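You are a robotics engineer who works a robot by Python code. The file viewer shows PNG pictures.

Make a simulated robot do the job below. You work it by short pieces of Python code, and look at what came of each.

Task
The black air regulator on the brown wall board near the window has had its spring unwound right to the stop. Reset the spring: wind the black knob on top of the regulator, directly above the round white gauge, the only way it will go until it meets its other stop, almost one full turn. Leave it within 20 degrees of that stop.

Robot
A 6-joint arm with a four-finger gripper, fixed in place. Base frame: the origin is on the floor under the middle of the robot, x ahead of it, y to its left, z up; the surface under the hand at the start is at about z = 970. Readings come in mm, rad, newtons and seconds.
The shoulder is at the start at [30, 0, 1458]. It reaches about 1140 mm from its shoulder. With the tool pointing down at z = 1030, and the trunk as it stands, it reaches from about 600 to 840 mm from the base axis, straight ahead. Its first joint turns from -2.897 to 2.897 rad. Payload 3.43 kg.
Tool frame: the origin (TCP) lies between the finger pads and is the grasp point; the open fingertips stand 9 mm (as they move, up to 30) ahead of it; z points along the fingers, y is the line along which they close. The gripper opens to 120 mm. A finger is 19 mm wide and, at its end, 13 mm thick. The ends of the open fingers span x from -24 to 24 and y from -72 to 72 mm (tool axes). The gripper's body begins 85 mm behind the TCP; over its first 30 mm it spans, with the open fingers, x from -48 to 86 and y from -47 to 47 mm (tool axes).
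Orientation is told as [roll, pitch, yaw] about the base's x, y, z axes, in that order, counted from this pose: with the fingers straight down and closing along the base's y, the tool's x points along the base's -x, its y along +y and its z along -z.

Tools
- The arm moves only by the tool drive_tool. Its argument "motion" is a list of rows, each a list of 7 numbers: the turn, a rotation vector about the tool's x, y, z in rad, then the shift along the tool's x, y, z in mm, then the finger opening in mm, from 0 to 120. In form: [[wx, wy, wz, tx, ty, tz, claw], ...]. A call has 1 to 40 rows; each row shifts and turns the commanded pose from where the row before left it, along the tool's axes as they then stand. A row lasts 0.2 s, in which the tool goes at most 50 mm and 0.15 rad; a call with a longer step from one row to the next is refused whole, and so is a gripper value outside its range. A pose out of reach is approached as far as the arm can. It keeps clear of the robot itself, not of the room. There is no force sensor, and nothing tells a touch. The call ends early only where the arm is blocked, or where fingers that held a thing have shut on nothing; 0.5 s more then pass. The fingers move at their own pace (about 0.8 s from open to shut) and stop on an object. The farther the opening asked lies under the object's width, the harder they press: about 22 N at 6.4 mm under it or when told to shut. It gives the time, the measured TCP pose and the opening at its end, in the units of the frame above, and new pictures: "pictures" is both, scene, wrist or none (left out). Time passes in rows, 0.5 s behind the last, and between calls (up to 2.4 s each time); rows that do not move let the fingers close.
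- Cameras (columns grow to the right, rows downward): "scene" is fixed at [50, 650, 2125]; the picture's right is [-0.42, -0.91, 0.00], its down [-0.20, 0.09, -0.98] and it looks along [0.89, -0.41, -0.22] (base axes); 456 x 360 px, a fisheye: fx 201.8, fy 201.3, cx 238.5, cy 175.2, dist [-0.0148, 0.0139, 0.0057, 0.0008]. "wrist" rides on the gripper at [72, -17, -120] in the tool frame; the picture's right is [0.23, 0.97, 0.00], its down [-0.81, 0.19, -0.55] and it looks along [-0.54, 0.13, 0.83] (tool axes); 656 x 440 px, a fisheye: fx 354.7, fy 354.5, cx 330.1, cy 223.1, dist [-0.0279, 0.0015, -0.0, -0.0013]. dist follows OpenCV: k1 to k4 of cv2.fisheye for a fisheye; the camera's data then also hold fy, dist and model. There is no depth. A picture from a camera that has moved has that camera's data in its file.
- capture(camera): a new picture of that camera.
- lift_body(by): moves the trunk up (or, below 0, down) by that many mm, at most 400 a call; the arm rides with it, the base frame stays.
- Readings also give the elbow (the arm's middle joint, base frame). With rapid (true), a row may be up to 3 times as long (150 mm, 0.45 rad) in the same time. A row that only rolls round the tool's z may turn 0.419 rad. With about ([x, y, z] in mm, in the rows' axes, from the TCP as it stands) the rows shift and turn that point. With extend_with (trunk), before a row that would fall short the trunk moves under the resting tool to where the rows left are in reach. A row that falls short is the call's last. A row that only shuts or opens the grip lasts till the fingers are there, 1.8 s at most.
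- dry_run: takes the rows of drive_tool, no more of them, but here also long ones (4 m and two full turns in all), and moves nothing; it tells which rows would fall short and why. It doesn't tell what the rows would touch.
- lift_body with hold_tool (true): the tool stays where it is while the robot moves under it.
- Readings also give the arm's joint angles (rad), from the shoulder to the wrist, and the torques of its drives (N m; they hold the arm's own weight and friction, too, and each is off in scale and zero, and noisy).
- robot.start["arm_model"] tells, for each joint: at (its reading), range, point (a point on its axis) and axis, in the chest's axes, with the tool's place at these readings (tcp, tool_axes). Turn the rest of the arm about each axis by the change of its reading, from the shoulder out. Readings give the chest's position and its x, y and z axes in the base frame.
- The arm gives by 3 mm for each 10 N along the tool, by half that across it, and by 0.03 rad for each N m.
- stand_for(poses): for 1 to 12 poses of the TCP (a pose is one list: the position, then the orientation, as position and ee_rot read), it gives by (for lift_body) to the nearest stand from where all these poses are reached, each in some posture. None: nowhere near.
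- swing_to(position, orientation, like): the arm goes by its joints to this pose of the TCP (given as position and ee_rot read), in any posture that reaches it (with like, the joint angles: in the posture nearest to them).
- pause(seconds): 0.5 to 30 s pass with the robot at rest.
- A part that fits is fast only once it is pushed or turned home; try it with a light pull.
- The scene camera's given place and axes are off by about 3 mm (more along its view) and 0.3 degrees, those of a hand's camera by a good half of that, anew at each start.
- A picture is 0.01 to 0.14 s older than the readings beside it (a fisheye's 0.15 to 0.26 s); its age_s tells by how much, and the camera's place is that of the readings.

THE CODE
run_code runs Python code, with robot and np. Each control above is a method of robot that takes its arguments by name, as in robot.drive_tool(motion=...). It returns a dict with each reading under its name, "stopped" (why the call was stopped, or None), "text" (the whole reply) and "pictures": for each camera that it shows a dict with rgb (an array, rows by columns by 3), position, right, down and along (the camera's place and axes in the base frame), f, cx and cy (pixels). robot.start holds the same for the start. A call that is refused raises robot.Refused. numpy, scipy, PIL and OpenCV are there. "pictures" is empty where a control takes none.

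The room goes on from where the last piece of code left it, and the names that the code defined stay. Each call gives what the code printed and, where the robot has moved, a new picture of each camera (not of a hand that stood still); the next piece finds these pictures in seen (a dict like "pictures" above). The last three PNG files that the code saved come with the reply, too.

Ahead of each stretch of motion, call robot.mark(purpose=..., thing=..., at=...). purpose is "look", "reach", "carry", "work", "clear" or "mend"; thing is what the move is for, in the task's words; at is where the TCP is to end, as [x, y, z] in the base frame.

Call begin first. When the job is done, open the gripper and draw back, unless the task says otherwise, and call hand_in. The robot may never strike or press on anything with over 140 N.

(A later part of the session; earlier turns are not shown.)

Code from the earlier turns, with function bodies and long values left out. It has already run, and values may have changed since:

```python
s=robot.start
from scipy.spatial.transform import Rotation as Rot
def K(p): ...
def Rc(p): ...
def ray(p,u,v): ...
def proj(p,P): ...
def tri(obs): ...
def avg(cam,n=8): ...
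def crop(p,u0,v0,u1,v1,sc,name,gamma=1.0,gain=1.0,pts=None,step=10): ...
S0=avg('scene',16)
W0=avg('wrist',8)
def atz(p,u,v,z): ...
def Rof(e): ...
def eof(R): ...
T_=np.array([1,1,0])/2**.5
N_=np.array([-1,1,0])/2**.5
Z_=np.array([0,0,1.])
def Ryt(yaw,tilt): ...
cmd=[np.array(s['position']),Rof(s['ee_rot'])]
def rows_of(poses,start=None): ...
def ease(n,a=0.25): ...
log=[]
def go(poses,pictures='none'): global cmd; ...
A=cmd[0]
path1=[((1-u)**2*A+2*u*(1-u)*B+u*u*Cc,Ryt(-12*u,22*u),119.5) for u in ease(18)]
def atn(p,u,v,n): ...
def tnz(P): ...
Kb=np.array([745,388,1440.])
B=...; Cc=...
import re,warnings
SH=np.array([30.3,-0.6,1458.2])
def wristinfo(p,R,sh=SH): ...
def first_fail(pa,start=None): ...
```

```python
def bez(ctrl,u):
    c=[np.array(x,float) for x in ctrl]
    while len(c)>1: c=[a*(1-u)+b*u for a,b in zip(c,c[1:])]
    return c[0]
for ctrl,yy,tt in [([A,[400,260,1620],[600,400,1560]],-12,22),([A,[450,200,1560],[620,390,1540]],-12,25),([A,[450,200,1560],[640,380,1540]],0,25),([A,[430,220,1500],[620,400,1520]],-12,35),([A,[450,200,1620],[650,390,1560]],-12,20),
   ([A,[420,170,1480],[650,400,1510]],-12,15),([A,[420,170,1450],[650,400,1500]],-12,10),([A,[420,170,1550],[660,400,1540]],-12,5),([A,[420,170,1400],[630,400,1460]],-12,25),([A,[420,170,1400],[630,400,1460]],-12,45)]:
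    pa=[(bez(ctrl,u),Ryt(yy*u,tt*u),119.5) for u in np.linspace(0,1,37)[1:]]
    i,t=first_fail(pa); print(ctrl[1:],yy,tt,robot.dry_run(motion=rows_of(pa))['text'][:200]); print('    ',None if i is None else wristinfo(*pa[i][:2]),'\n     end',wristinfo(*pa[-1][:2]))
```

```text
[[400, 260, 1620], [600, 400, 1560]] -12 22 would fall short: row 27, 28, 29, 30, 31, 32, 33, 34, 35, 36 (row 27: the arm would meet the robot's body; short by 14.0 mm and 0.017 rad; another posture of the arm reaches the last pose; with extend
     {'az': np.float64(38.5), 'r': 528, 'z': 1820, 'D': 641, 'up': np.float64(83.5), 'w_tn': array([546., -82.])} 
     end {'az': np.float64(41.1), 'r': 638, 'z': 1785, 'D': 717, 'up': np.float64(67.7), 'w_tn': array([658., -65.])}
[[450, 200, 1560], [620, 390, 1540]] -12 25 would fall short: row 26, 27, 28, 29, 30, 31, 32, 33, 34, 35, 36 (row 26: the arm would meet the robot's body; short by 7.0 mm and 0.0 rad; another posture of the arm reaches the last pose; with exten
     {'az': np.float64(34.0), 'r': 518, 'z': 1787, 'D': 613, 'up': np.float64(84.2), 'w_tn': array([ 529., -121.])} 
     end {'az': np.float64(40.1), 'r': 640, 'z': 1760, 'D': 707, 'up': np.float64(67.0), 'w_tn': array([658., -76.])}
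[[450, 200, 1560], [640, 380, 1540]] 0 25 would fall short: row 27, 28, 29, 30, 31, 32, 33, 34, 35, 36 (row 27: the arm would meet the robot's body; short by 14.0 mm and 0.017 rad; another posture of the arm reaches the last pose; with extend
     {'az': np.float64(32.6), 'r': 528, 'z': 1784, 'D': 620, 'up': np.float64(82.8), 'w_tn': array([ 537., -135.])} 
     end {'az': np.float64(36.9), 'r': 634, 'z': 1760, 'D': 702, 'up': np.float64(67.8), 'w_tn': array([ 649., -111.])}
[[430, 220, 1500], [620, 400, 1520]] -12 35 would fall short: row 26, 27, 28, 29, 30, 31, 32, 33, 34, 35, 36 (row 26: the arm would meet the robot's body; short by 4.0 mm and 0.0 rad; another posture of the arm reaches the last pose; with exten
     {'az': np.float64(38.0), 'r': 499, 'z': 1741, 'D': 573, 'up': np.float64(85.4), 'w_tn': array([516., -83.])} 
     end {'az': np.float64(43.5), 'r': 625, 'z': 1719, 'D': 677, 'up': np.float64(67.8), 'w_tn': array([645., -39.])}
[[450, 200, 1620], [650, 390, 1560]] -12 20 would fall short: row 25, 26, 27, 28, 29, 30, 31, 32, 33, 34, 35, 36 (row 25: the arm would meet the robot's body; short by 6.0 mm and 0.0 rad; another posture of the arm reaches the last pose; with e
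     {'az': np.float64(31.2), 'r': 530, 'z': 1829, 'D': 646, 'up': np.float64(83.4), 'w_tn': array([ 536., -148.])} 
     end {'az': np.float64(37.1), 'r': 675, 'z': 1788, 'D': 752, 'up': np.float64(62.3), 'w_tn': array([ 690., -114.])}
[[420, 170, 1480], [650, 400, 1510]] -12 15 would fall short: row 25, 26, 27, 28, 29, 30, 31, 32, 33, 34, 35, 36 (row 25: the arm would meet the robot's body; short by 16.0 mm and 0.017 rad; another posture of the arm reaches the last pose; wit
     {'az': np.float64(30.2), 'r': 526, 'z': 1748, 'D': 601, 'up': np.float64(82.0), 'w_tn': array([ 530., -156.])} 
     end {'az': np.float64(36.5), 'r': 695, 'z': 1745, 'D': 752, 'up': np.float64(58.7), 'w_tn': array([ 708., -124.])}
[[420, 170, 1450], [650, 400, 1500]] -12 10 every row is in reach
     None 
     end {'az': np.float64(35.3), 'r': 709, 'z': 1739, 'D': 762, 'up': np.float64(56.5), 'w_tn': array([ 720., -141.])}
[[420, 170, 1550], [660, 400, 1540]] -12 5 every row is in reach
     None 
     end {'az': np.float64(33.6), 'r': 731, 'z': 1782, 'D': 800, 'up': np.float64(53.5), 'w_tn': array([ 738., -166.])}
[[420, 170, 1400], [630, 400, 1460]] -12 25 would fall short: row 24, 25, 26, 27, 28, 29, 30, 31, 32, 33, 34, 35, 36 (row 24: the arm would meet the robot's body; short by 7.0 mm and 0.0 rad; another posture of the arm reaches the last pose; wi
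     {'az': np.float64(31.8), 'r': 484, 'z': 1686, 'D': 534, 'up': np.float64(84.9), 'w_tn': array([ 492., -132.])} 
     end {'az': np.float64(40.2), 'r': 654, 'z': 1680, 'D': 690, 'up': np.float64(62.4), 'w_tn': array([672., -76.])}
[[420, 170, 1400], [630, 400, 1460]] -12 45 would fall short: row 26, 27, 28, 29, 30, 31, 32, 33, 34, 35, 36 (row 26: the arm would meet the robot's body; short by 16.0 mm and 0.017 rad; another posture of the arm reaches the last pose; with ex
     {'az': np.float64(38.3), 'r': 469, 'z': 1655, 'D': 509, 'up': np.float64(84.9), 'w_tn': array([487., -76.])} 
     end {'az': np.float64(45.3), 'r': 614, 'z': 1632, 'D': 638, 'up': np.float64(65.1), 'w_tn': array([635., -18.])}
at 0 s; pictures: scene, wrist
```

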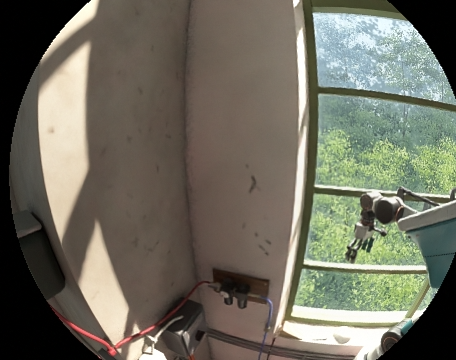

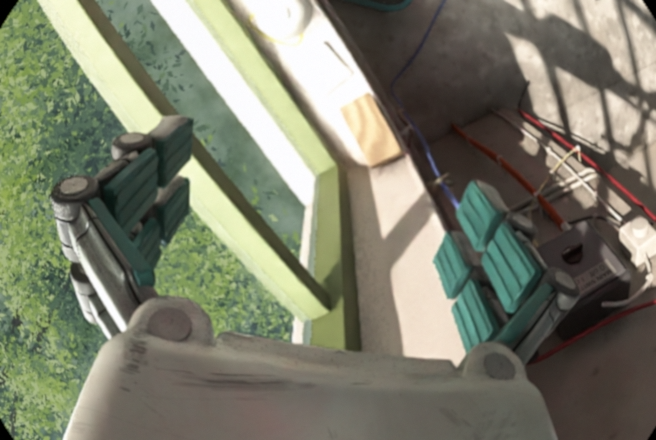

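```python
def W(t,n,z): return t*T_+n*N_+z*Z_
def mk(dn=0,n=20):
    ctrl=[A,W(330,-160+dn,1600),W(560,-195+dn,1550),W(740,-190+dn,1535)]
    return [(bez(ctrl,u),Ryt(-20*min(1,u*1.5),15*u**6),119.5-19.5*u) for u in ease(n,0.2)]
path1=mk()
for p,R,w in path1: print(tnz(p),wristinfo(p,R))
print(np.linalg.norm(np.array(rows_of(path1))[:,3:6],axis=1).max())
for dn in (0,10,20,30,40): print(dn,first_fail(mk(dn,40)))
```

```text
[ 224.  -330.3 1636.1] {'az': np.float64(-11.6), 'r': 369, 'z': 1879, 'D': 560, 'up': np.float64(105.9), 'w_tn': array([ 224., -330.])}
[ 232.  -318.6 1633.5] {'az': np.float64(-9.6), 'r': 364, 'z': 1876, 'D': 555, 'up': np.float64(106.7), 'w_tn': array([ 232., -319.])}
[ 246.1 -300.6 1629. ] {'az': np.float64(-6.1), 'r': 358, 'z': 1872, 'D': 547, 'up': np.float64(107.5), 'w_tn': array([ 246., -301.])}
[ 267.5 -278.3 1622.6] {'az': np.float64(-1.1), 'r': 356, 'z': 1866, 'D': 541, 'up': np.float64(107.9), 'w_tn': array([ 268., -278.])}
[ 294.2 -256.7 1615.1] {'az': np.float64(4.3), 'r': 360, 'z': 1858, 'D': 538, 'up': np.float64(107.3), 'w_tn': array([ 294., -257.])}
[ 323.  -238.9 1607.6] {'az': np.float64(9.3), 'r': 372, 'z': 1851, 'D': 541, 'up': np.float64(105.6), 'w_tn': array([ 323., -239.])}
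[ 353.6 -224.6 1600. ] {'az': np.float64(13.6), 'r': 389, 'z': 1843, 'D': 547, 'up': np.float64(103.0), 'w_tn': array([ 354., -225.])}
[ 385.8 -213.4 1592.4] {'az': np.float64(17.3), 'r': 412, 'z': 1835, 'D': 558, 'up': np.float64(99.8), 'w_tn': array([ 386., -213.])}
[ 419.3 -204.8 1585. ] {'az': np.float64(20.4), 'r': 438, 'z': 1828, 'D': 573, 'up': np.float64(96.1), 'w_tn': array([ 419., -204.])}
[ 453.9 -198.7 1577.8] {'az': np.float64(22.9), 'r': 467, 'z': 1821, 'D': 591, 'up': np.float64(91.9), 'w_tn': array([ 453., -198.])}
[ 489.4 -194.5 1570.8] {'az': np.float64(24.9), 'r': 498, 'z': 1814, 'D': 612, 'up': np.float64(87.6), 'w_tn': array([ 488., -193.])}
[ 525.4 -191.9 1564.1] {'az': np.float64(26.7), 'r': 530, 'z': 1807, 'D': 634, 'up': np.float64(83.1), 'w_tn': array([ 524., -188.])}
[ 561.8 -190.6 1557.9] {'az': np.float64(28.2), 'r': 562, 'z': 1801, 'D': 658, 'up': np.float64(78.5), 'w_tn': array([ 559., -184.])}
[ 598.3 -190.1 1552.1] {'az': np.float64(29.6), 'r': 594, 'z': 1795, 'D': 683, 'up': np.float64(74.1), 'w_tn': array([ 594., -180.])}
[ 634.6 -190.2 1546.8] {'az': np.float64(30.9), 'r': 625, 'z': 1789, 'D': 707, 'up': np.float64(69.7), 'w_tn': array([ 627., -174.])}
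[ 670.5 -190.5 1542.2] {'az': np.float64(32.4), 'r': 653, 'z': 1783, 'D': 730, 'up': np.float64(65.5), 'w_tn': array([ 658., -165.])}
[ 701.3 -190.5 1538.7] {'az': np.float64(33.8), 'r': 676, 'z': 1778, 'D': 748, 'up': np.float64(62.1), 'w_tn': array([ 684., -154.])}
[ 723.  -190.4 1536.5] {'az': np.float64(34.9), 'r': 691, 'z': 1774, 'D': 759, 'up': np.float64(59.9), 'w_tn': array([ 701., -143.])}
[ 735.8 -190.1 1535.4] {'az': np.float64(35.6), 'r': 699, 'z': 1771, 'D': 765, 'up': np.float64(58.6), 'w_tn': array([ 710., -136.])}
[ 740. -190. 1535.] {'az': np.float64(35.9), 'r': 701, 'z': 1770, 'D': 767, 'up': np.float64(58.2), 'w_tn': array([ 713., -133.])}
36.94369452383412
0 (None, 'every row is in reach')
10 (None, 'every row is in reach')
20 (24, "the arm would meet the robot's body")
30 (24, "the arm would meet the robot's body")
40 (24, "the arm would meet the robot's body")
at 0 s; pictures: scene, wrist
```

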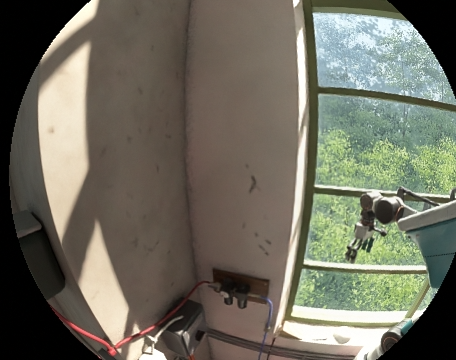

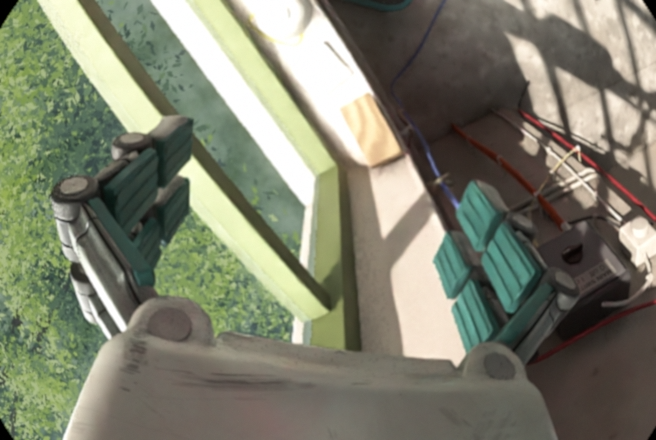

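```python
path1=mk(-6,18)
print(first_fail(path1))
robot.mark(purpose='reach',thing='black knob on top of the regulator',at=[float(x) for x in path1[-1][0]])
r=go(path1)
W1=avg('wrist',10); S1=avg('scene',8)
crop(W1,0,0,656,440,2,'a.png',0.7,1,step=40)
```

```text
(None, 'every row is in reach')
t: 4.9
position: [659.3, 384.2, 1536.8]
ee_rot: [0.003, -0.261, -0.348]
width: 99.6
joint angles: [-0.616, 0.534, 0.0, 1.677, -0.213, 1.419, 0.983]
joint torques: [0.71, -31.77, 0.09, -16.54, -0.43, -0.15, -0.14]
elbow: [204.1, 122.8, 1814.5]
joints allow a turn about the tool's z of: [1.92, -3.84]
trunk travel left (down, up): [-445.0, 95.0]
chest position: [3.7, 4.2, 1456.9]
chest axes: [[1.0, 0.0, -0.003], [0.0, 1.0, -0.0024], [0.003, 0.0024, 1.0]]
err [-2.6 -0.5  1.8] [ 0.17 -0.01  0.11]
at 5 s; pictures: scene, wrist, a.png
```

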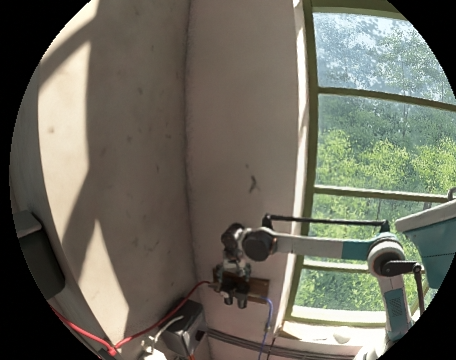

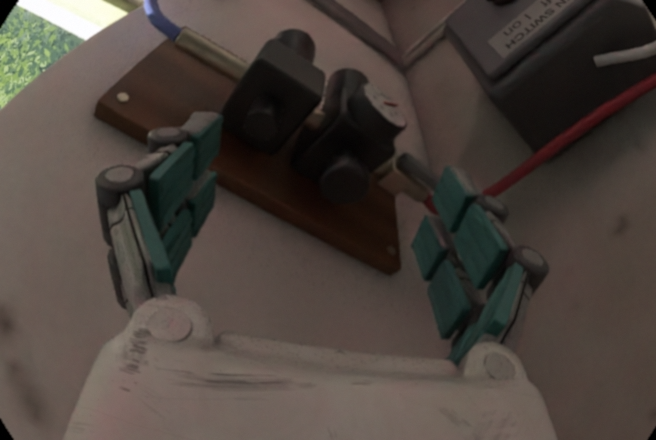

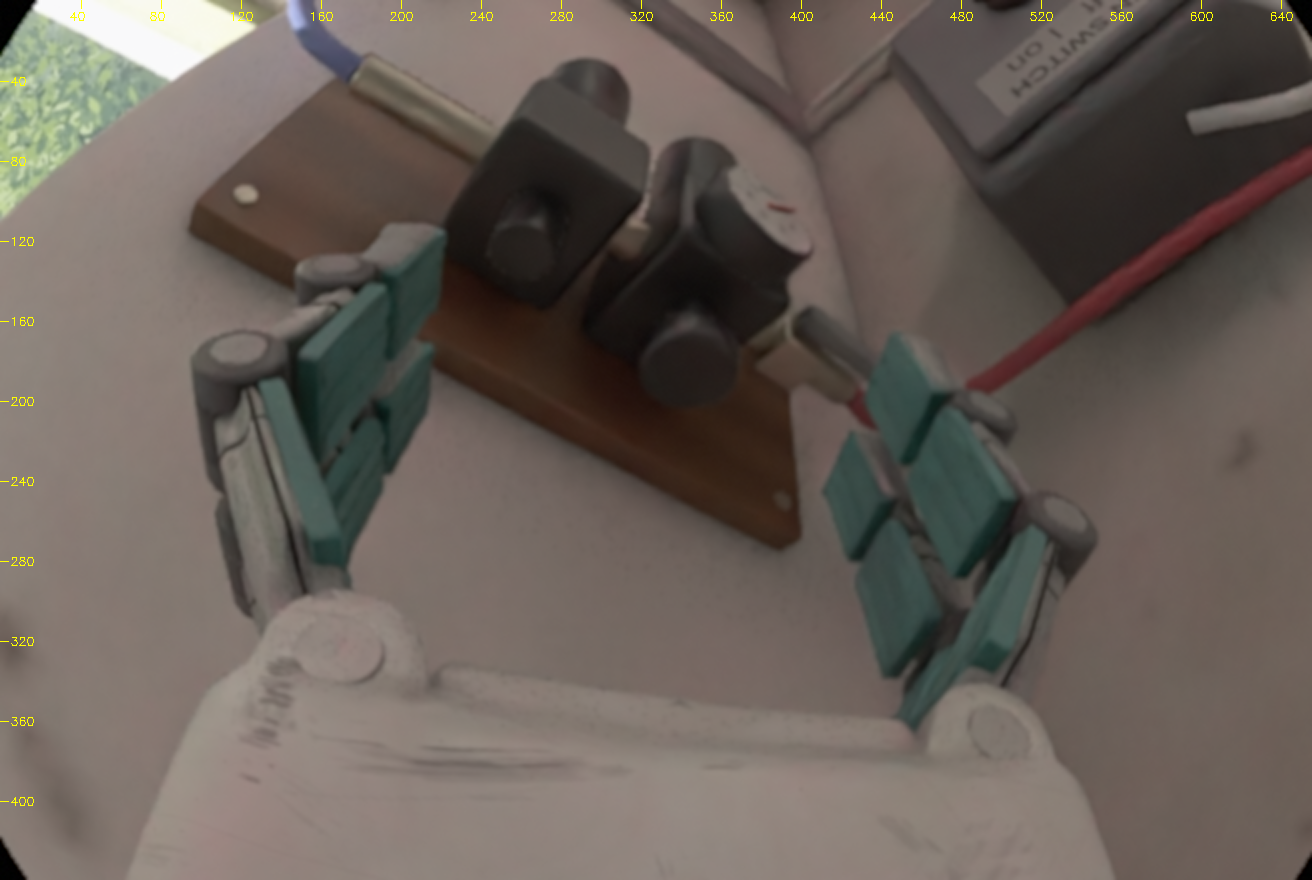

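```python
W1=avg('wrist',24)
crop(W1,280,60,440,220,7,'a.png',0.6,2.2,step=10)
crop(W1,305,135,385,215,13,'b.png',0.8,4,step=5)
crop(S1,195,200,315,320,9,'c.png',0.7,1.3,step=10)
print({k:v for k,v in W1.items() if k!='rgb'})
for n,a,b in [('screwR',(265,283.8),(122.3,96.5)),('screwL',(214.5,272.7),(390.3,249.3)),('topR',(269,279.5),(94,114)),('topL',(213,267.5),(390,274)),('knob',(227.5,280.7),(343.5,184)),('gauge',(224,294.3),(385,105)),('cable',(182.5,316),(594,61))]:
    P,e=tri([(S0,*a),(W1,*b)]); print(n,P.round(1),tnz(P),e)
for n,a,b in [('cable',(602,304),(594,61))]:
    P,e=tri([(W0,*a),(W1,*b)]); print(n,P.round(1),tnz(P),e)
```

```text
{'position': array([ 560.5,  403.7, 1634.7]), 'right': array([ 0.1223,  0.991 , -0.0557]), 'down': array([ 0.667 , -0.0404,  0.7439]), 'along': array([ 0.735 , -0.1281, -0.6659]), 'f': 354.7, 'cx': 330.1, 'cy': 223.1, 'fy': 354.5, 'dist': array([-0.0279,  0.0015, -0.    , -0.0013]), 'model': 'fisheye', 'age_s': 0.236}
screwR [ 626.8  252.8 1462.8] [ 622.  -264.5 1462.8] [array([-0.2,  0.4]), array([-2.6,  2.9])]
screwL [ 856.5  417.  1411.8] [ 900.5 -310.8 1411.8] [array([0. , 0.7]), array([-0.8,  3.7])]
topR [ 630.5  230.6 1474.3] [ 608.9 -282.7 1474.3] [array([-0.3,  1. ]), array([-4.3,  6.7])]
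topL [ 886.1  415.4 1424.3] [ 920.3 -332.8 1424.3] [array([-0.1,  0.9]), array([-1.7,  4.5])]
knob [ 750.9  381.8 1428.5] [ 801.  -261.  1428.5] [array([0.8, 0.9]), array([3.1, 7. ])]
gauge [ 699.5  419.9 1395.1] [ 791.6 -197.7 1395.1] [array([1.1, 0.7]), array([5.5, 6. ])]
cable [ 670.1  637.  1343.9] [ 924.3  -23.4 1343.9] [array([0.9, 1.1]), array([2.9, 6. ])]
cable [ 666.4  636.8 1337.2] [ 921.5  -20.9 1337.2] [array([-0.,  0.]), array([ 0.1, -0.1])]
at 5 s; pictures: a.png, b.png, c.png
```

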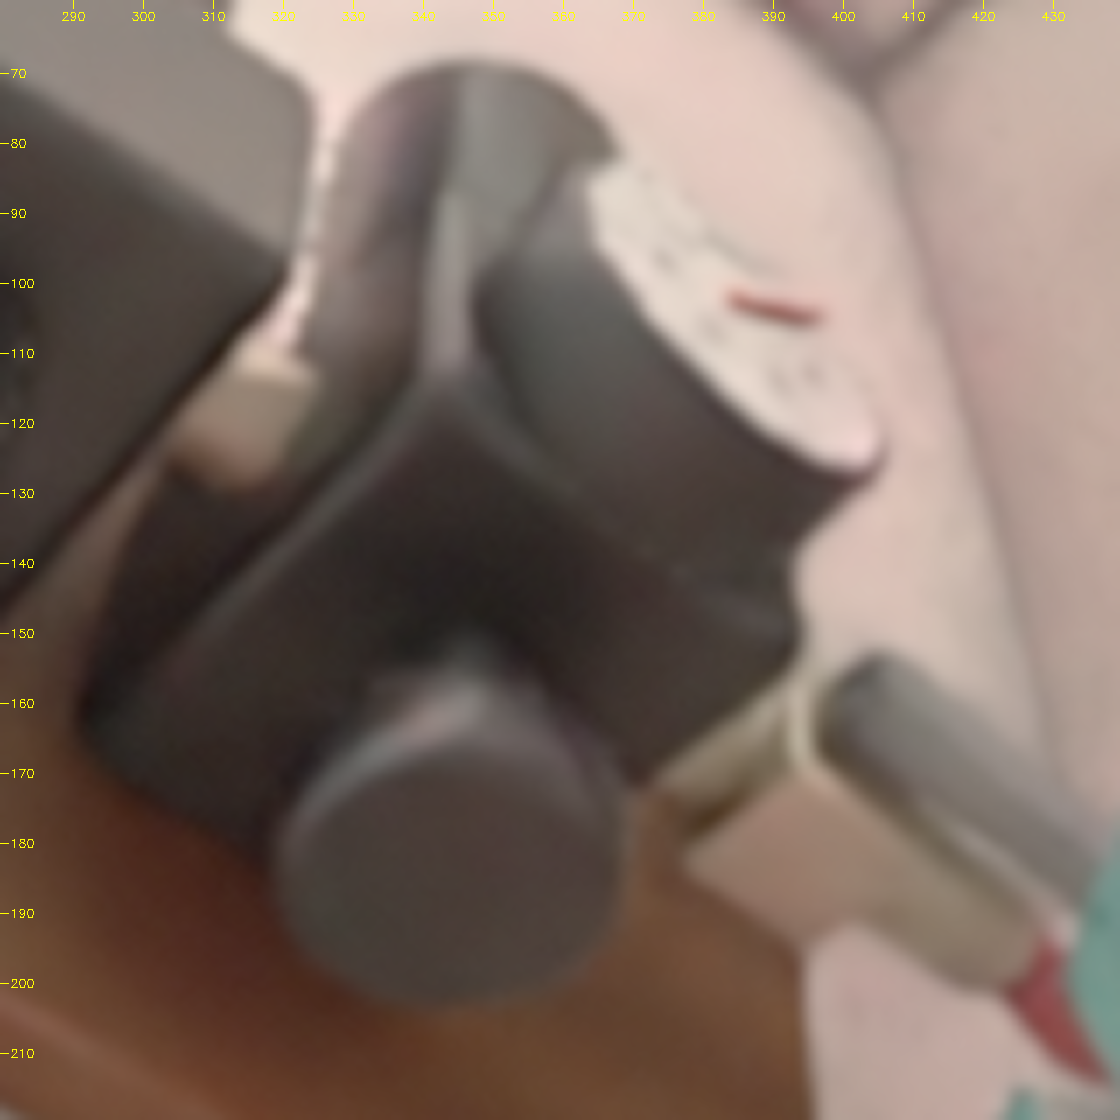

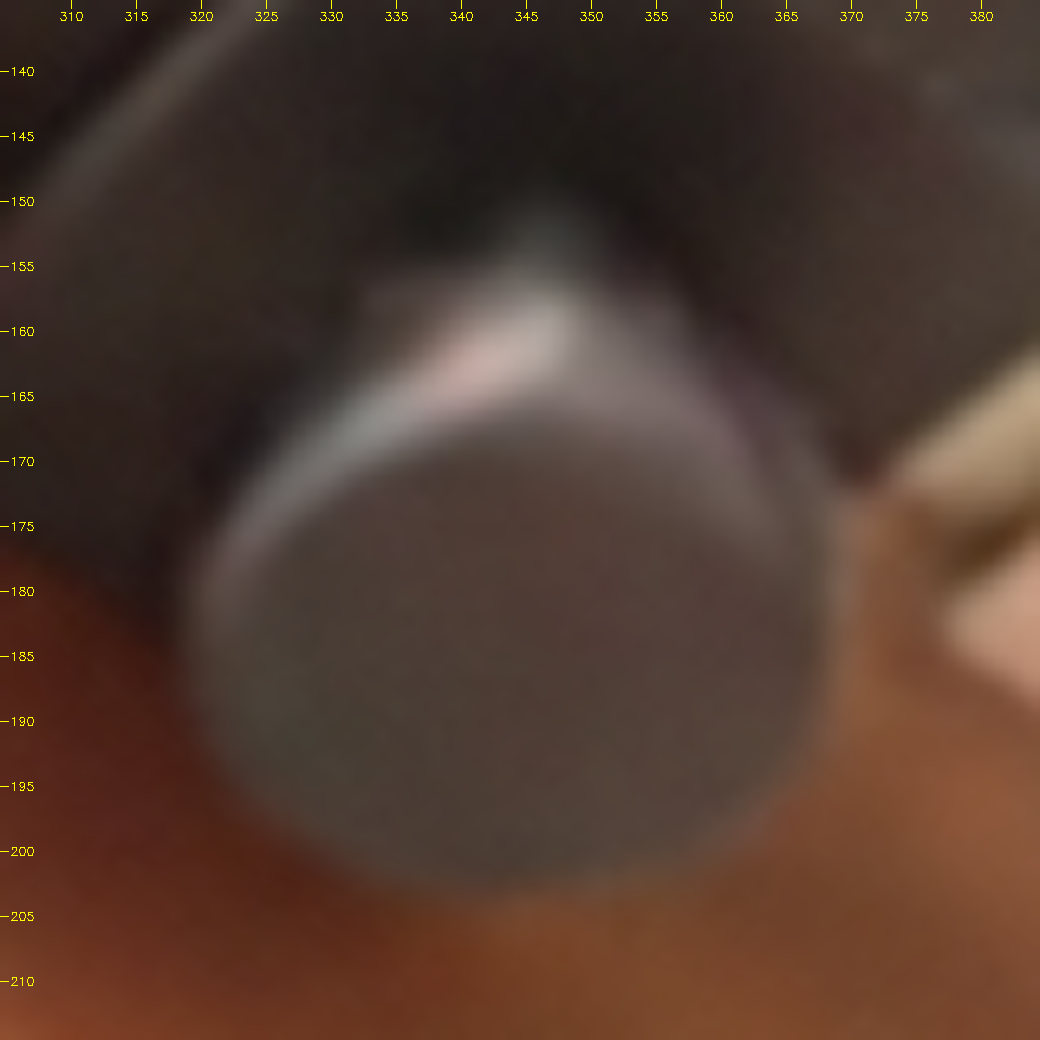

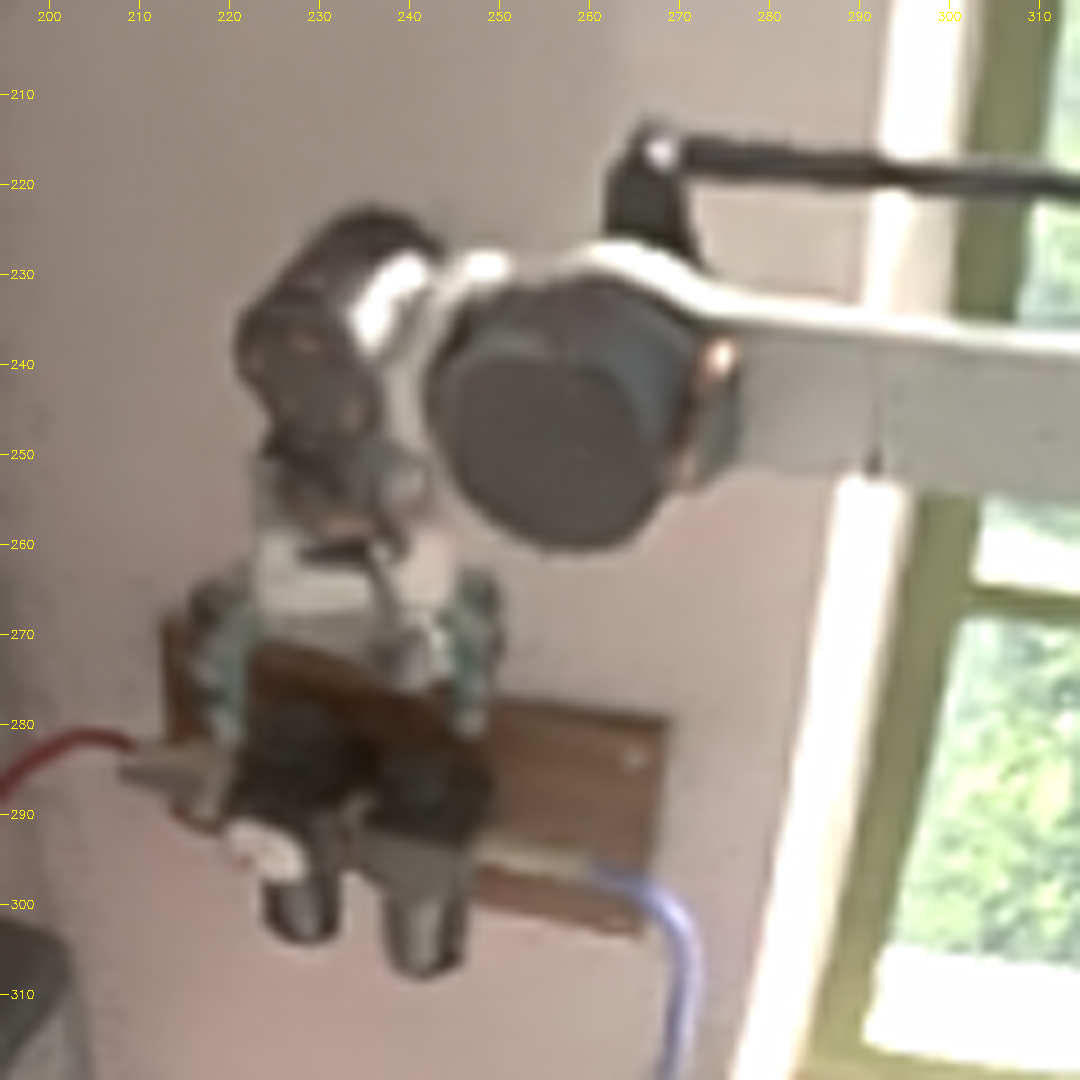

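```python
crop(W1,80,0,330,170,5,'a.png',0.7,1.8,step=10)
crop(W1,340,140,460,290,7,'b.png',0.7,1.8,step=10)
crop(W1,380,0,656,200,4,'c.png',0.7,1.8,step=10)
```

```text
at 5 s; pictures: a.png, b.png, c.png
```

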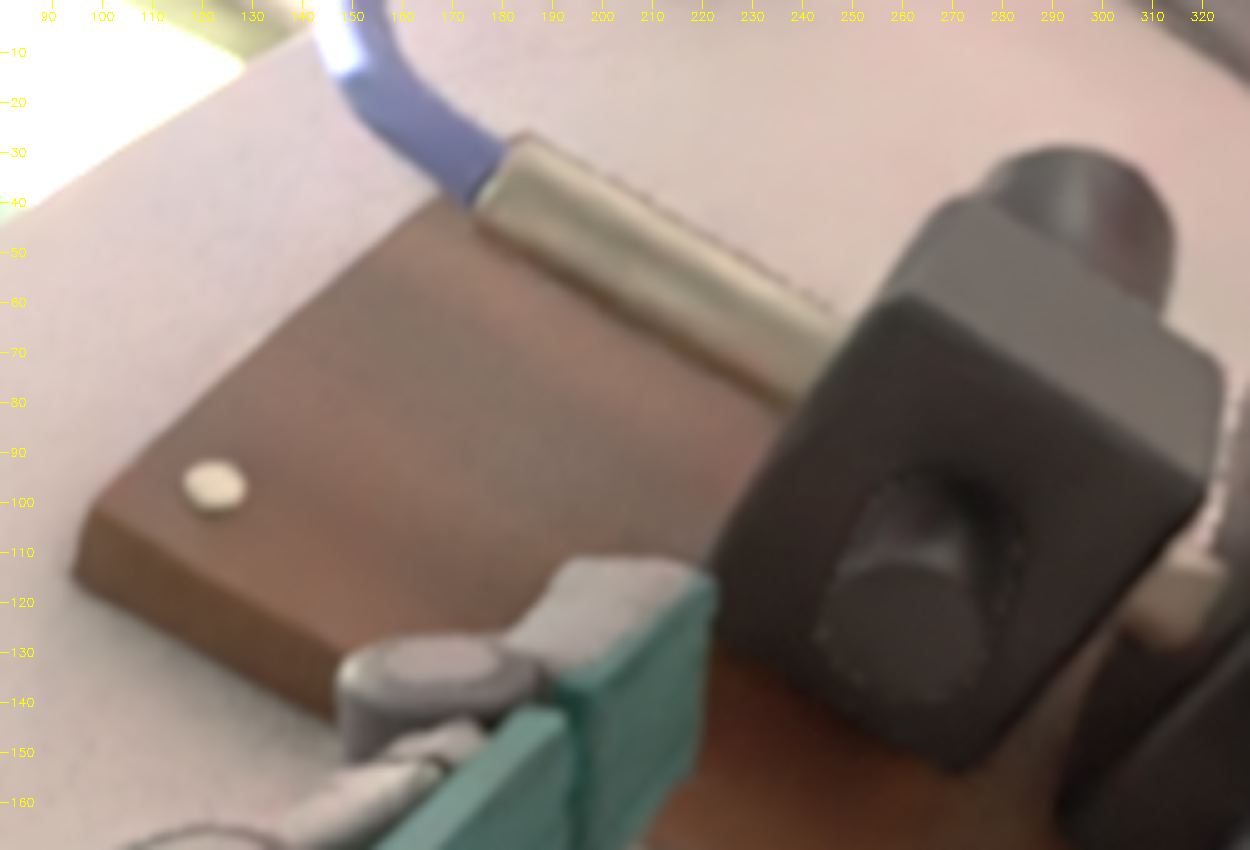

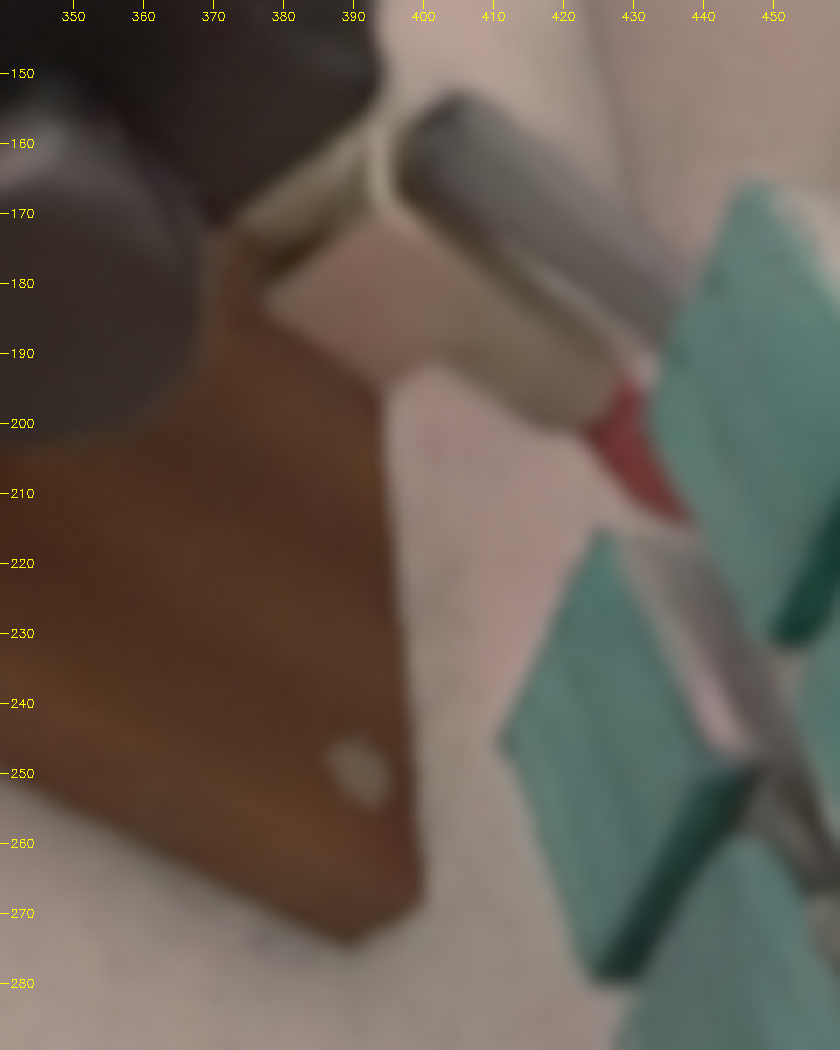

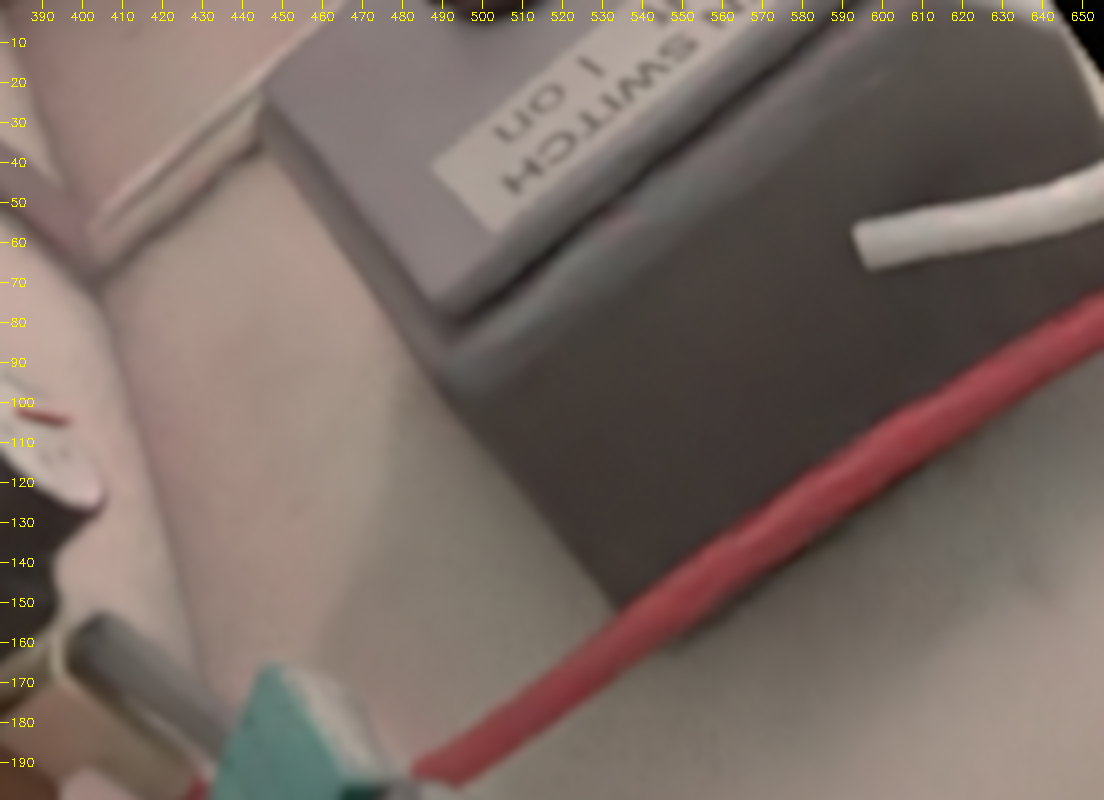

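```python
from scipy.optimize import least_squares
def adj(p,x):
    q=dict(p); R=Rc(p); q['position']=p['position']+R@x[3:6]; R=R@Rot.from_rotvec(np.radians(x[:3])).as_matrix()
    q['right'],q['down'],q['along']=R.T; return q
cams={'S0':S0,'W0':W0,'W1':W1}
par=dict(a=45,nw=-312,nb=-296,zt=1455,tR=600,tL=900,zs=1440,tsR=615,tsL=885,tw=535,zsill=940,kt=800,kn=-255,kz=1435,gt=800,gn=-200,gz=1390,ct=921,cn=-21,cz=1337,lt=572,ln=-273,lz=1084,zb=1310,e1=1200,e2=1300,e3=1200,e4=1300,ht=650,hz=1380)
obs=[(('tsR','nb','zs'),'S0',265,283.8),(('tsR','nb','zs'),'W1',122.5,97.5),(('tsL','nb','zs'),'S0',214.5,272.7),(('tsL','nb','zs'),'W1',390,250.3),
(('tR','nw','zt'),'S0',269,279.3),(('tR','nw','zt'),'W1',93.5,115),(('tL','nw','zt'),'S0',213.3,267.3),(('tL','nw','zt'),'W1',389.5,275.5),
(('tR','nb','zt'),'W1',98,100),(('tL','nb','zt'),'W1',400.7,268.5),(('tR','nb','zb'),'S0',266,304),(('tR','nb','zb'),'W1',184.5,25.5),
(('tw','nw','zsill'),'S0',274,338),(('tw','nw','zsill'),'W0',404,153),(('tw','nw','e1'),'W1',128,13),(('tw','nw','e2'),'W1',83,43),(('tw','nw','e3'),'W0',424,187),(('tw','nw','e4'),'W0',445,229),
(('kt','kn','kz'),'S0',227.5,280.7),(('kt','kn','kz'),'W1',343.7,185),(('kt','gn','gz'),'S0',224,294.3),(('kt','gn','gz'),'W1',384.5,104),
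(('ct','cn','cz'),'S0',182.5,316),(('ct','cn','cz'),'W0',602,304),(('ct','cn','cz'),'W1',594.5,61.5),(('lt','ln','lz'),'S0',268,328.5),(('lt','ln','lz'),'W0',439,180),
(('ht','kn','hz'),'S0',259.5,296.3),(('ht','kn','hz'),'W1',178,35)]
def fit(par,obs):
    ks=list(par)
    def res(x):
        d=dict(zip(ks,x[12:])); a=np.radians(d['a']); t=np.array([np.cos(a),np.sin(a),0]); n=np.array([-np.sin(a),np.cos(a),0])
        cs={k:adj(v,x[:6] if k[0]=='S' else x[6:12]) for k,v in cams.items()}
        o=[(proj(cs[c],d[k[0]]*t+d[k[1]]*n+d[k[2]]*Z_)[0]-[u,v])/(0.5 if c[0]=='S' else 0.8) for k,c,u,v in obs]
        return np.r_[np.ravel(o),x[:3]/.3,x[3:6]/3,x[6:9]/.18,x[9:12]/1.8]
    so=least_squares(res,np.r_[np.zeros(12),[par[k] for k in ks]],loss='soft_l1')
    sd=np.sqrt(np.diag(np.linalg.pinv(so.jac.T@so.jac)))
    print('cam',so.x[:12].round(2)); print({k:(round(float(v),1),round(float(e),1)) for k,v,e in zip(ks,so.x[12:],sd[12:])}); print(so.fun.round(1))
    return so.x[:12],dict(zip(ks,so.x[12:]))
cx_,d=fit(par,obs)
a=np.radians(d['a']); t_=np.array([np.cos(a),np.sin(a),0]); n_=np.array([-np.sin(a),np.cos(a),0])
Kb=d['kt']*t_+d['kn']*n_+d['kz']*Z_; print(Kb)
Wa=adj(W1,cx_[6:])
print('dia',np.linalg.norm(atz(Wa,318.5,184,Kb[2]-2)-atz(Wa,369,184,Kb[2]-2)))
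for z in (1400,1405,1410,1415,1420):
    print(z,[np.round([(atz(Wa,u,v,z)-Kb)@t_,(atz(Wa,u,v,z)-Kb)@n_],1) for u,v in [(343,112),(290,165),(395,152),(261,58),(321,98),(272,155)]])
```

```text
cam [-0.32  0.33  0.05  3.45  2.78 -0.97  0.04  0.18  0.08  0.65  1.03 -0.  ]
{'a': (45.0, 0.2), 'nw': (-302.7, 3.8), 'nb': (-287.4, 3.8), 'zt': (1448.4, 2.7), 'tR': (601.4, 2.8), 'tL': (892.5, 3.5), 'zs': (1433.4, 2.8), 'tsR': (615.3, 2.7), 'tsL': (879.0, 3.5), 'tw': (534.6, 3.5), 'zsill': (939.3, 13.6), 'kt': (789.0, 3.6), 'kn': (-246.3, 5.2), 'kz': (1443.4, 5.2), 'gt': (883.3, 0.0), 'gn': (-198.0, 4.6), 'gz': (1387.8, 6.4), 'ct': (920.2, 3.4), 'cn': (-20.6, 4.5), 'cz': (1342.9, 4.3), 'lt': (566.4, 4.0), 'ln': (-266.9, 4.3), 'lz': (1087.6, 5.9), 'zb': (1283.2, 4.1), 'e1': (1291.3, 4.1), 'e2': (1376.8, 3.4), 'e3': (1137.7, 5.3), 'e4': (1288.7, 4.2), 'ht': (624.3, 3.0), 'hz': (1384.9, 6.5)}
[ 0.5  0.4  0.   0.2 -0.  -0.8  0.1 -0.3  0.2  2.   0.5  0.3 -0.1  1.
 -0.4  0.1 -0.2  0.   0.2  0.2 -0.6  0.5 -0.4 -0.2 -3.7 -1.3  2.2 -3.4
  0.3  0.7 -0.4 -0.7  0.3 -0.1 -1.   0.3  0.4 -1.   0.2 -0.2  0.3  0.1
  0.   0.  -0.2  0.5 -0.1  1.  -0.1 -0.2 -0.  -0.   0.  -0.   2.1 -0.4
  0.2  0.1 -1.1  1.1  0.2  1.2  0.9 -0.3  0.2  1.   0.4  0.4  0.6 -0. ]
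[ 732.26055598  383.33482794 1443.43215119]
dia 37.058461310375215
1400 [array([-24.1,  26.7]), array([-25.7, -43. ]), array([32.4, 25.4]), array([-98.2,  26.2]), array([-44.3,  25.7]), array([-43.8, -43.7])]
1405 [array([-25.8,  29. ]), array([-27.4, -39.2]), array([29.5, 27.7]), array([-98.4,  28.5]), array([-45.6,  28.1]), array([-45.2, -39.9])]
1410 [array([-27.5,  31.3]), array([-29.1, -35.4]), array([26.5, 30.1]), array([-98.5,  30.8]), array([-47. ,  30.4]), array([-46.5, -36.1])]
1415 [array([-29.3,  33.6]), array([-30.8, -31.6]), array([23.6, 32.4]), array([-98.7,  33.2]), array([-48.3,  32.7]), array([-47.8, -32.3])]
1420 [array([-31. ,  35.9]), array([-32.6, -27.8]), array([20.6, 34.8]), array([-98.9,  35.5]), array([-49.6,  35.1]), array([-49.1, -28.4])]
at 5 s; pictures: none, as the robot has not moved
```

```python
def toolcam(p,r):
    P=np.array(r['position']);R=Rof(r['ee_rot']);q=dict(p);q['position']=R.T@(p['position']-P)
    for k in('right','down','along'): q[k]=R.T@p[k]
    return q
T0=toolcam(W0,s);T1=toolcam(W1,log[-1]);print(T0['position'],T1['position'],Rc(T1))
def atax(p,u,v,ax,val):
    dd=ray(p,u,v); return (p['position']+dd*(val-p['position'][ax])/dd[ax]).round(1)
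crop(W1,400,155,560,375,6,'a.png',0.7,1.6,step=10)
crop(W1,85,100,235,320,6,'b.png',0.7,1.6,step=10)
```

```text
[  70.83785864  -16.71885024 -118.84190267] [  70.89391578  -15.00064152 -120.31264879] [[ 2.29801690e-01 -8.11053762e-01 -5.37912692e-01]
 [ 9.73309465e-01  1.91140167e-01  1.27727924e-01]
 [-8.05856416e-04 -5.52779885e-01  8.33302426e-01]]
at 5 s; pictures: a.png, b.png
```

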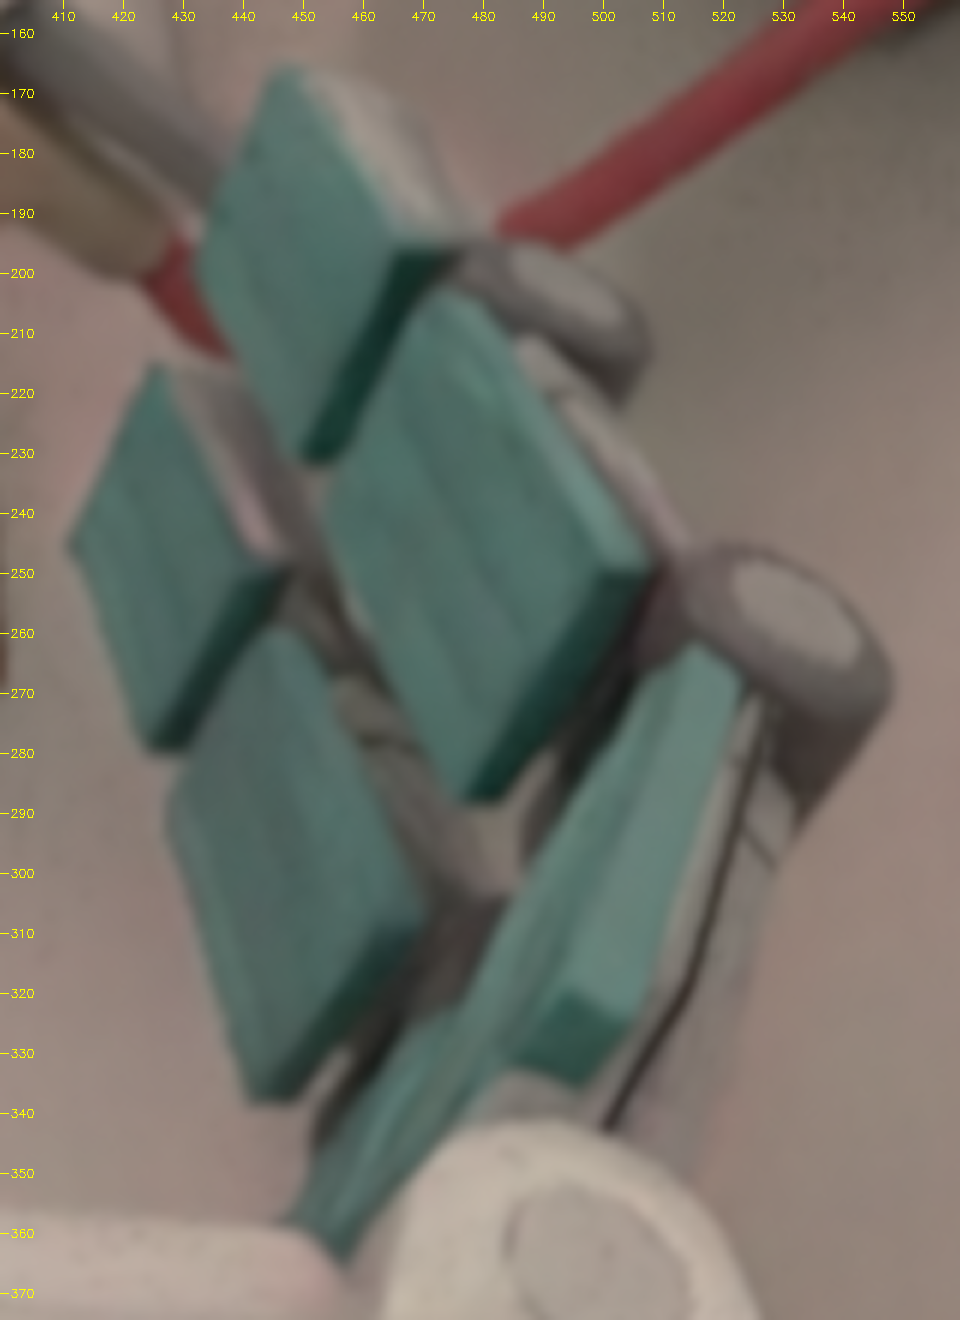

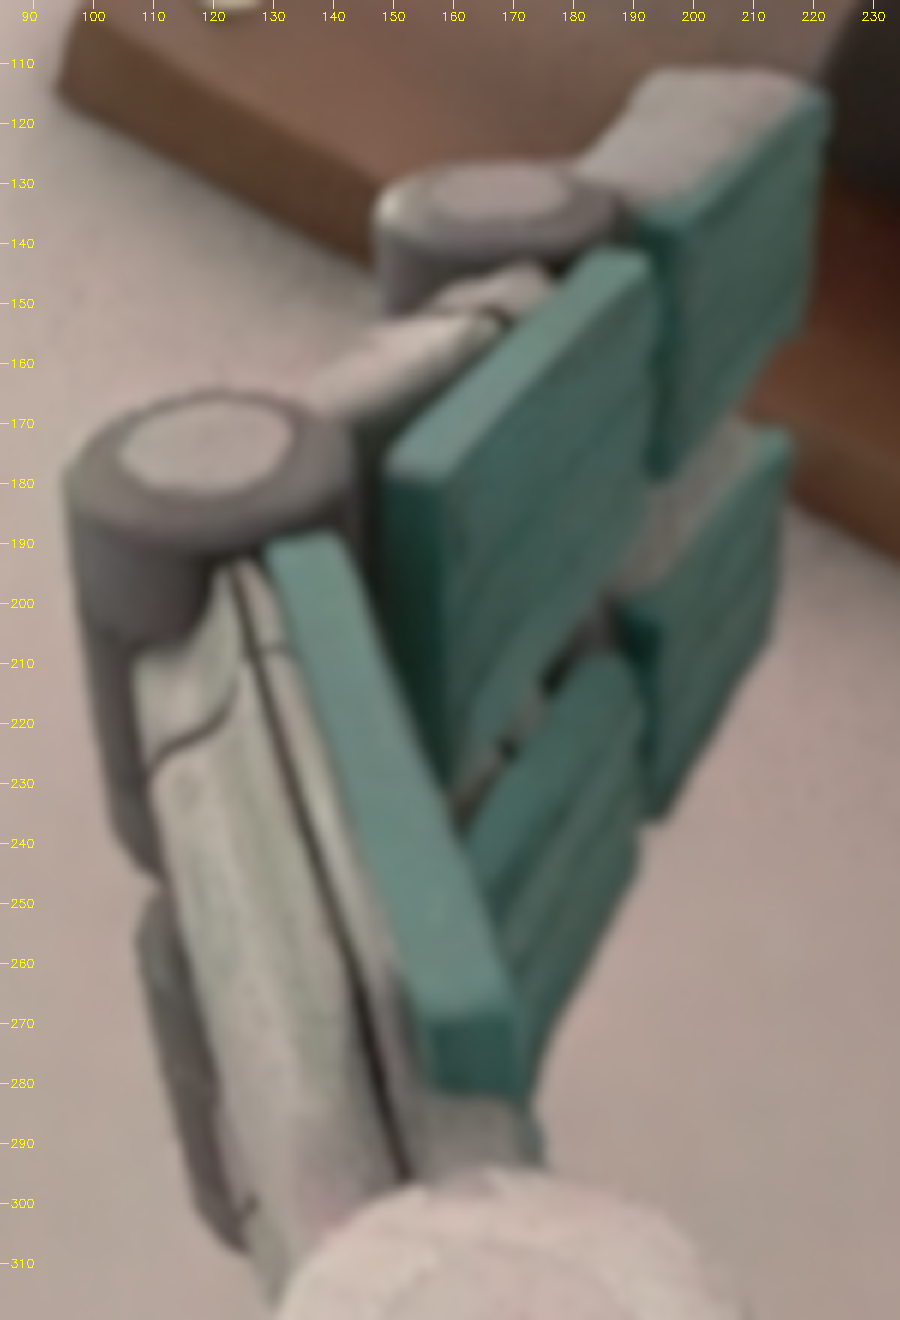

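```python
T1['position']=np.array([72,-17,-120.]);T0['position']=np.array([72,-17,-120.])
print('right pad y=49.8')
for u,v in [(446,165),(431.5,199),(465,196.5),(449.5,231.5),(425,215),(410.5,245),(439.5,250),(423,280),(470,202),(499,250),(476,288),(462,310),(441,338)]: print((u,v),atax(T1,u,v,1,49.8))
print('left pad')
for u,v in [(223,116),(218,156),(198,138),(196,179),(216.5,172),(213.5,206),(195,202),(195,237),(193,144),(159,179)]: print((u,v),atax(T1,u,v,1,-49.8))
print('x=24')
for u,v in [(446,165),(465,196.5),(462,172),(494,202),(508,212),(532,257),(548,267),(498,365),(223,116),(198,138),(192,112),(167,132),(147,134),(119,174),(95,179),(170,325)]: print((u,v),atax(T1,u,v,0,24))
print('open',[atax(T0,u,v,0,24) for u,v in [(193,119),(132,140),(74,186),(472,180),(562,282)]])
r=log[-1];P=np.array(r['position']);R=Rof(r['ee_rot']);wc=P-243*R[:,2]
az=-r['joint angles'][0]; f=np.array([np.cos(az),np.sin(az),0]); ax=np.cross(f,R[:,2]); ax/=np.linalg.norm(ax); l=np.cross(Z_,f)
Sa=adj(S1,cx_[:6])
pts=[wc+ax*k for k in range(-60,61,10)]+[wc-100*f+l*k for k in range(-60,61,10)]
crop(S1,205,205,295,290,12,'c.png',0.7,1.3,step=10,pts=proj(Sa,np.array(pts)))
```

```text
right pad y=49.8
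(446, 165) [22.3 49.8 24.5]
(431.5, 199) [ 3.3 49.8 25. ]
(465, 196.5) [21.5 49.8 -3.8]
(449.5, 231.5) [ 4.8 49.8 -4.6]
(425, 215) [-5.9 49.8 24.7]
(410.5, 245) [-26.1  49.8  26.1]
(439.5, 250) [-5.6 49.8 -3.9]
(423, 280) [-24.3  49.8  -3.1]
(470, 202) [22.2 49.8 -9.2]
(499, 250) [ 22.1  49.8 -39.2]
(476, 288) [  5.4  49.8 -39.2]
(462, 310) [ -5.5  49.8 -39.3]
(441, 338) [-23.   49.8 -38.4]
left pad
(223, 116) [ 26.  -49.8  13.3]
(218, 156) [  8.5 -49.8  12.3]
(198, 138) [ 27.9 -49.8 -17.5]
(196, 179) [ 12.5 -49.8 -16.8]
(216.5, 172) [  1.  -49.8  12.2]
(213.5, 206) [-15.7 -49.8  11.3]
(195, 202) [  3.2 -49.8 -16.9]
(195, 237) [-13.  -49.8 -16.2]
(193, 144) [ 27.6 -49.8 -22.2]
(159, 179) [ 28.7 -49.8 -48.2]
x=24
(446, 165) [24.  47.5 19.6]
(465, 196.5) [24.  46.5 -9.5]
(462, 172) [24.  54.7 16.4]
(494, 202) [24.  61.4 -7.3]
(508, 212) [ 24.   65.7 -13.2]
(532, 257) [ 24.   61.6 -42.3]
(548, 267) [ 24.   66.9 -46.3]
(498, 365) [ 24.   28.9 -85.1]
(223, 116) [ 24.  -51.2  19. ]
(198, 138) [ 24.  -52.7  -8.5]
(192, 112) [ 24.  -64.9  18. ]
(167, 132) [ 24.  -65.3  -7.5]
(147, 134) [ 24.  -71.4 -12. ]
(119, 174) [ 24.  -65.8 -41.8]
(95, 179) [ 24.  -71.4 -46.6]
(170, 325) [ 24.  -32.9 -85.6]
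open [array([ 24. , -61.5,   9.1]), array([ 24. , -74.1, -19.2]), array([ 24. , -75.5, -52.3]), array([24. , 56.9,  9.5]), array([ 24. ,  69. , -53.3])]
at 5 s; pictures: c.png
```

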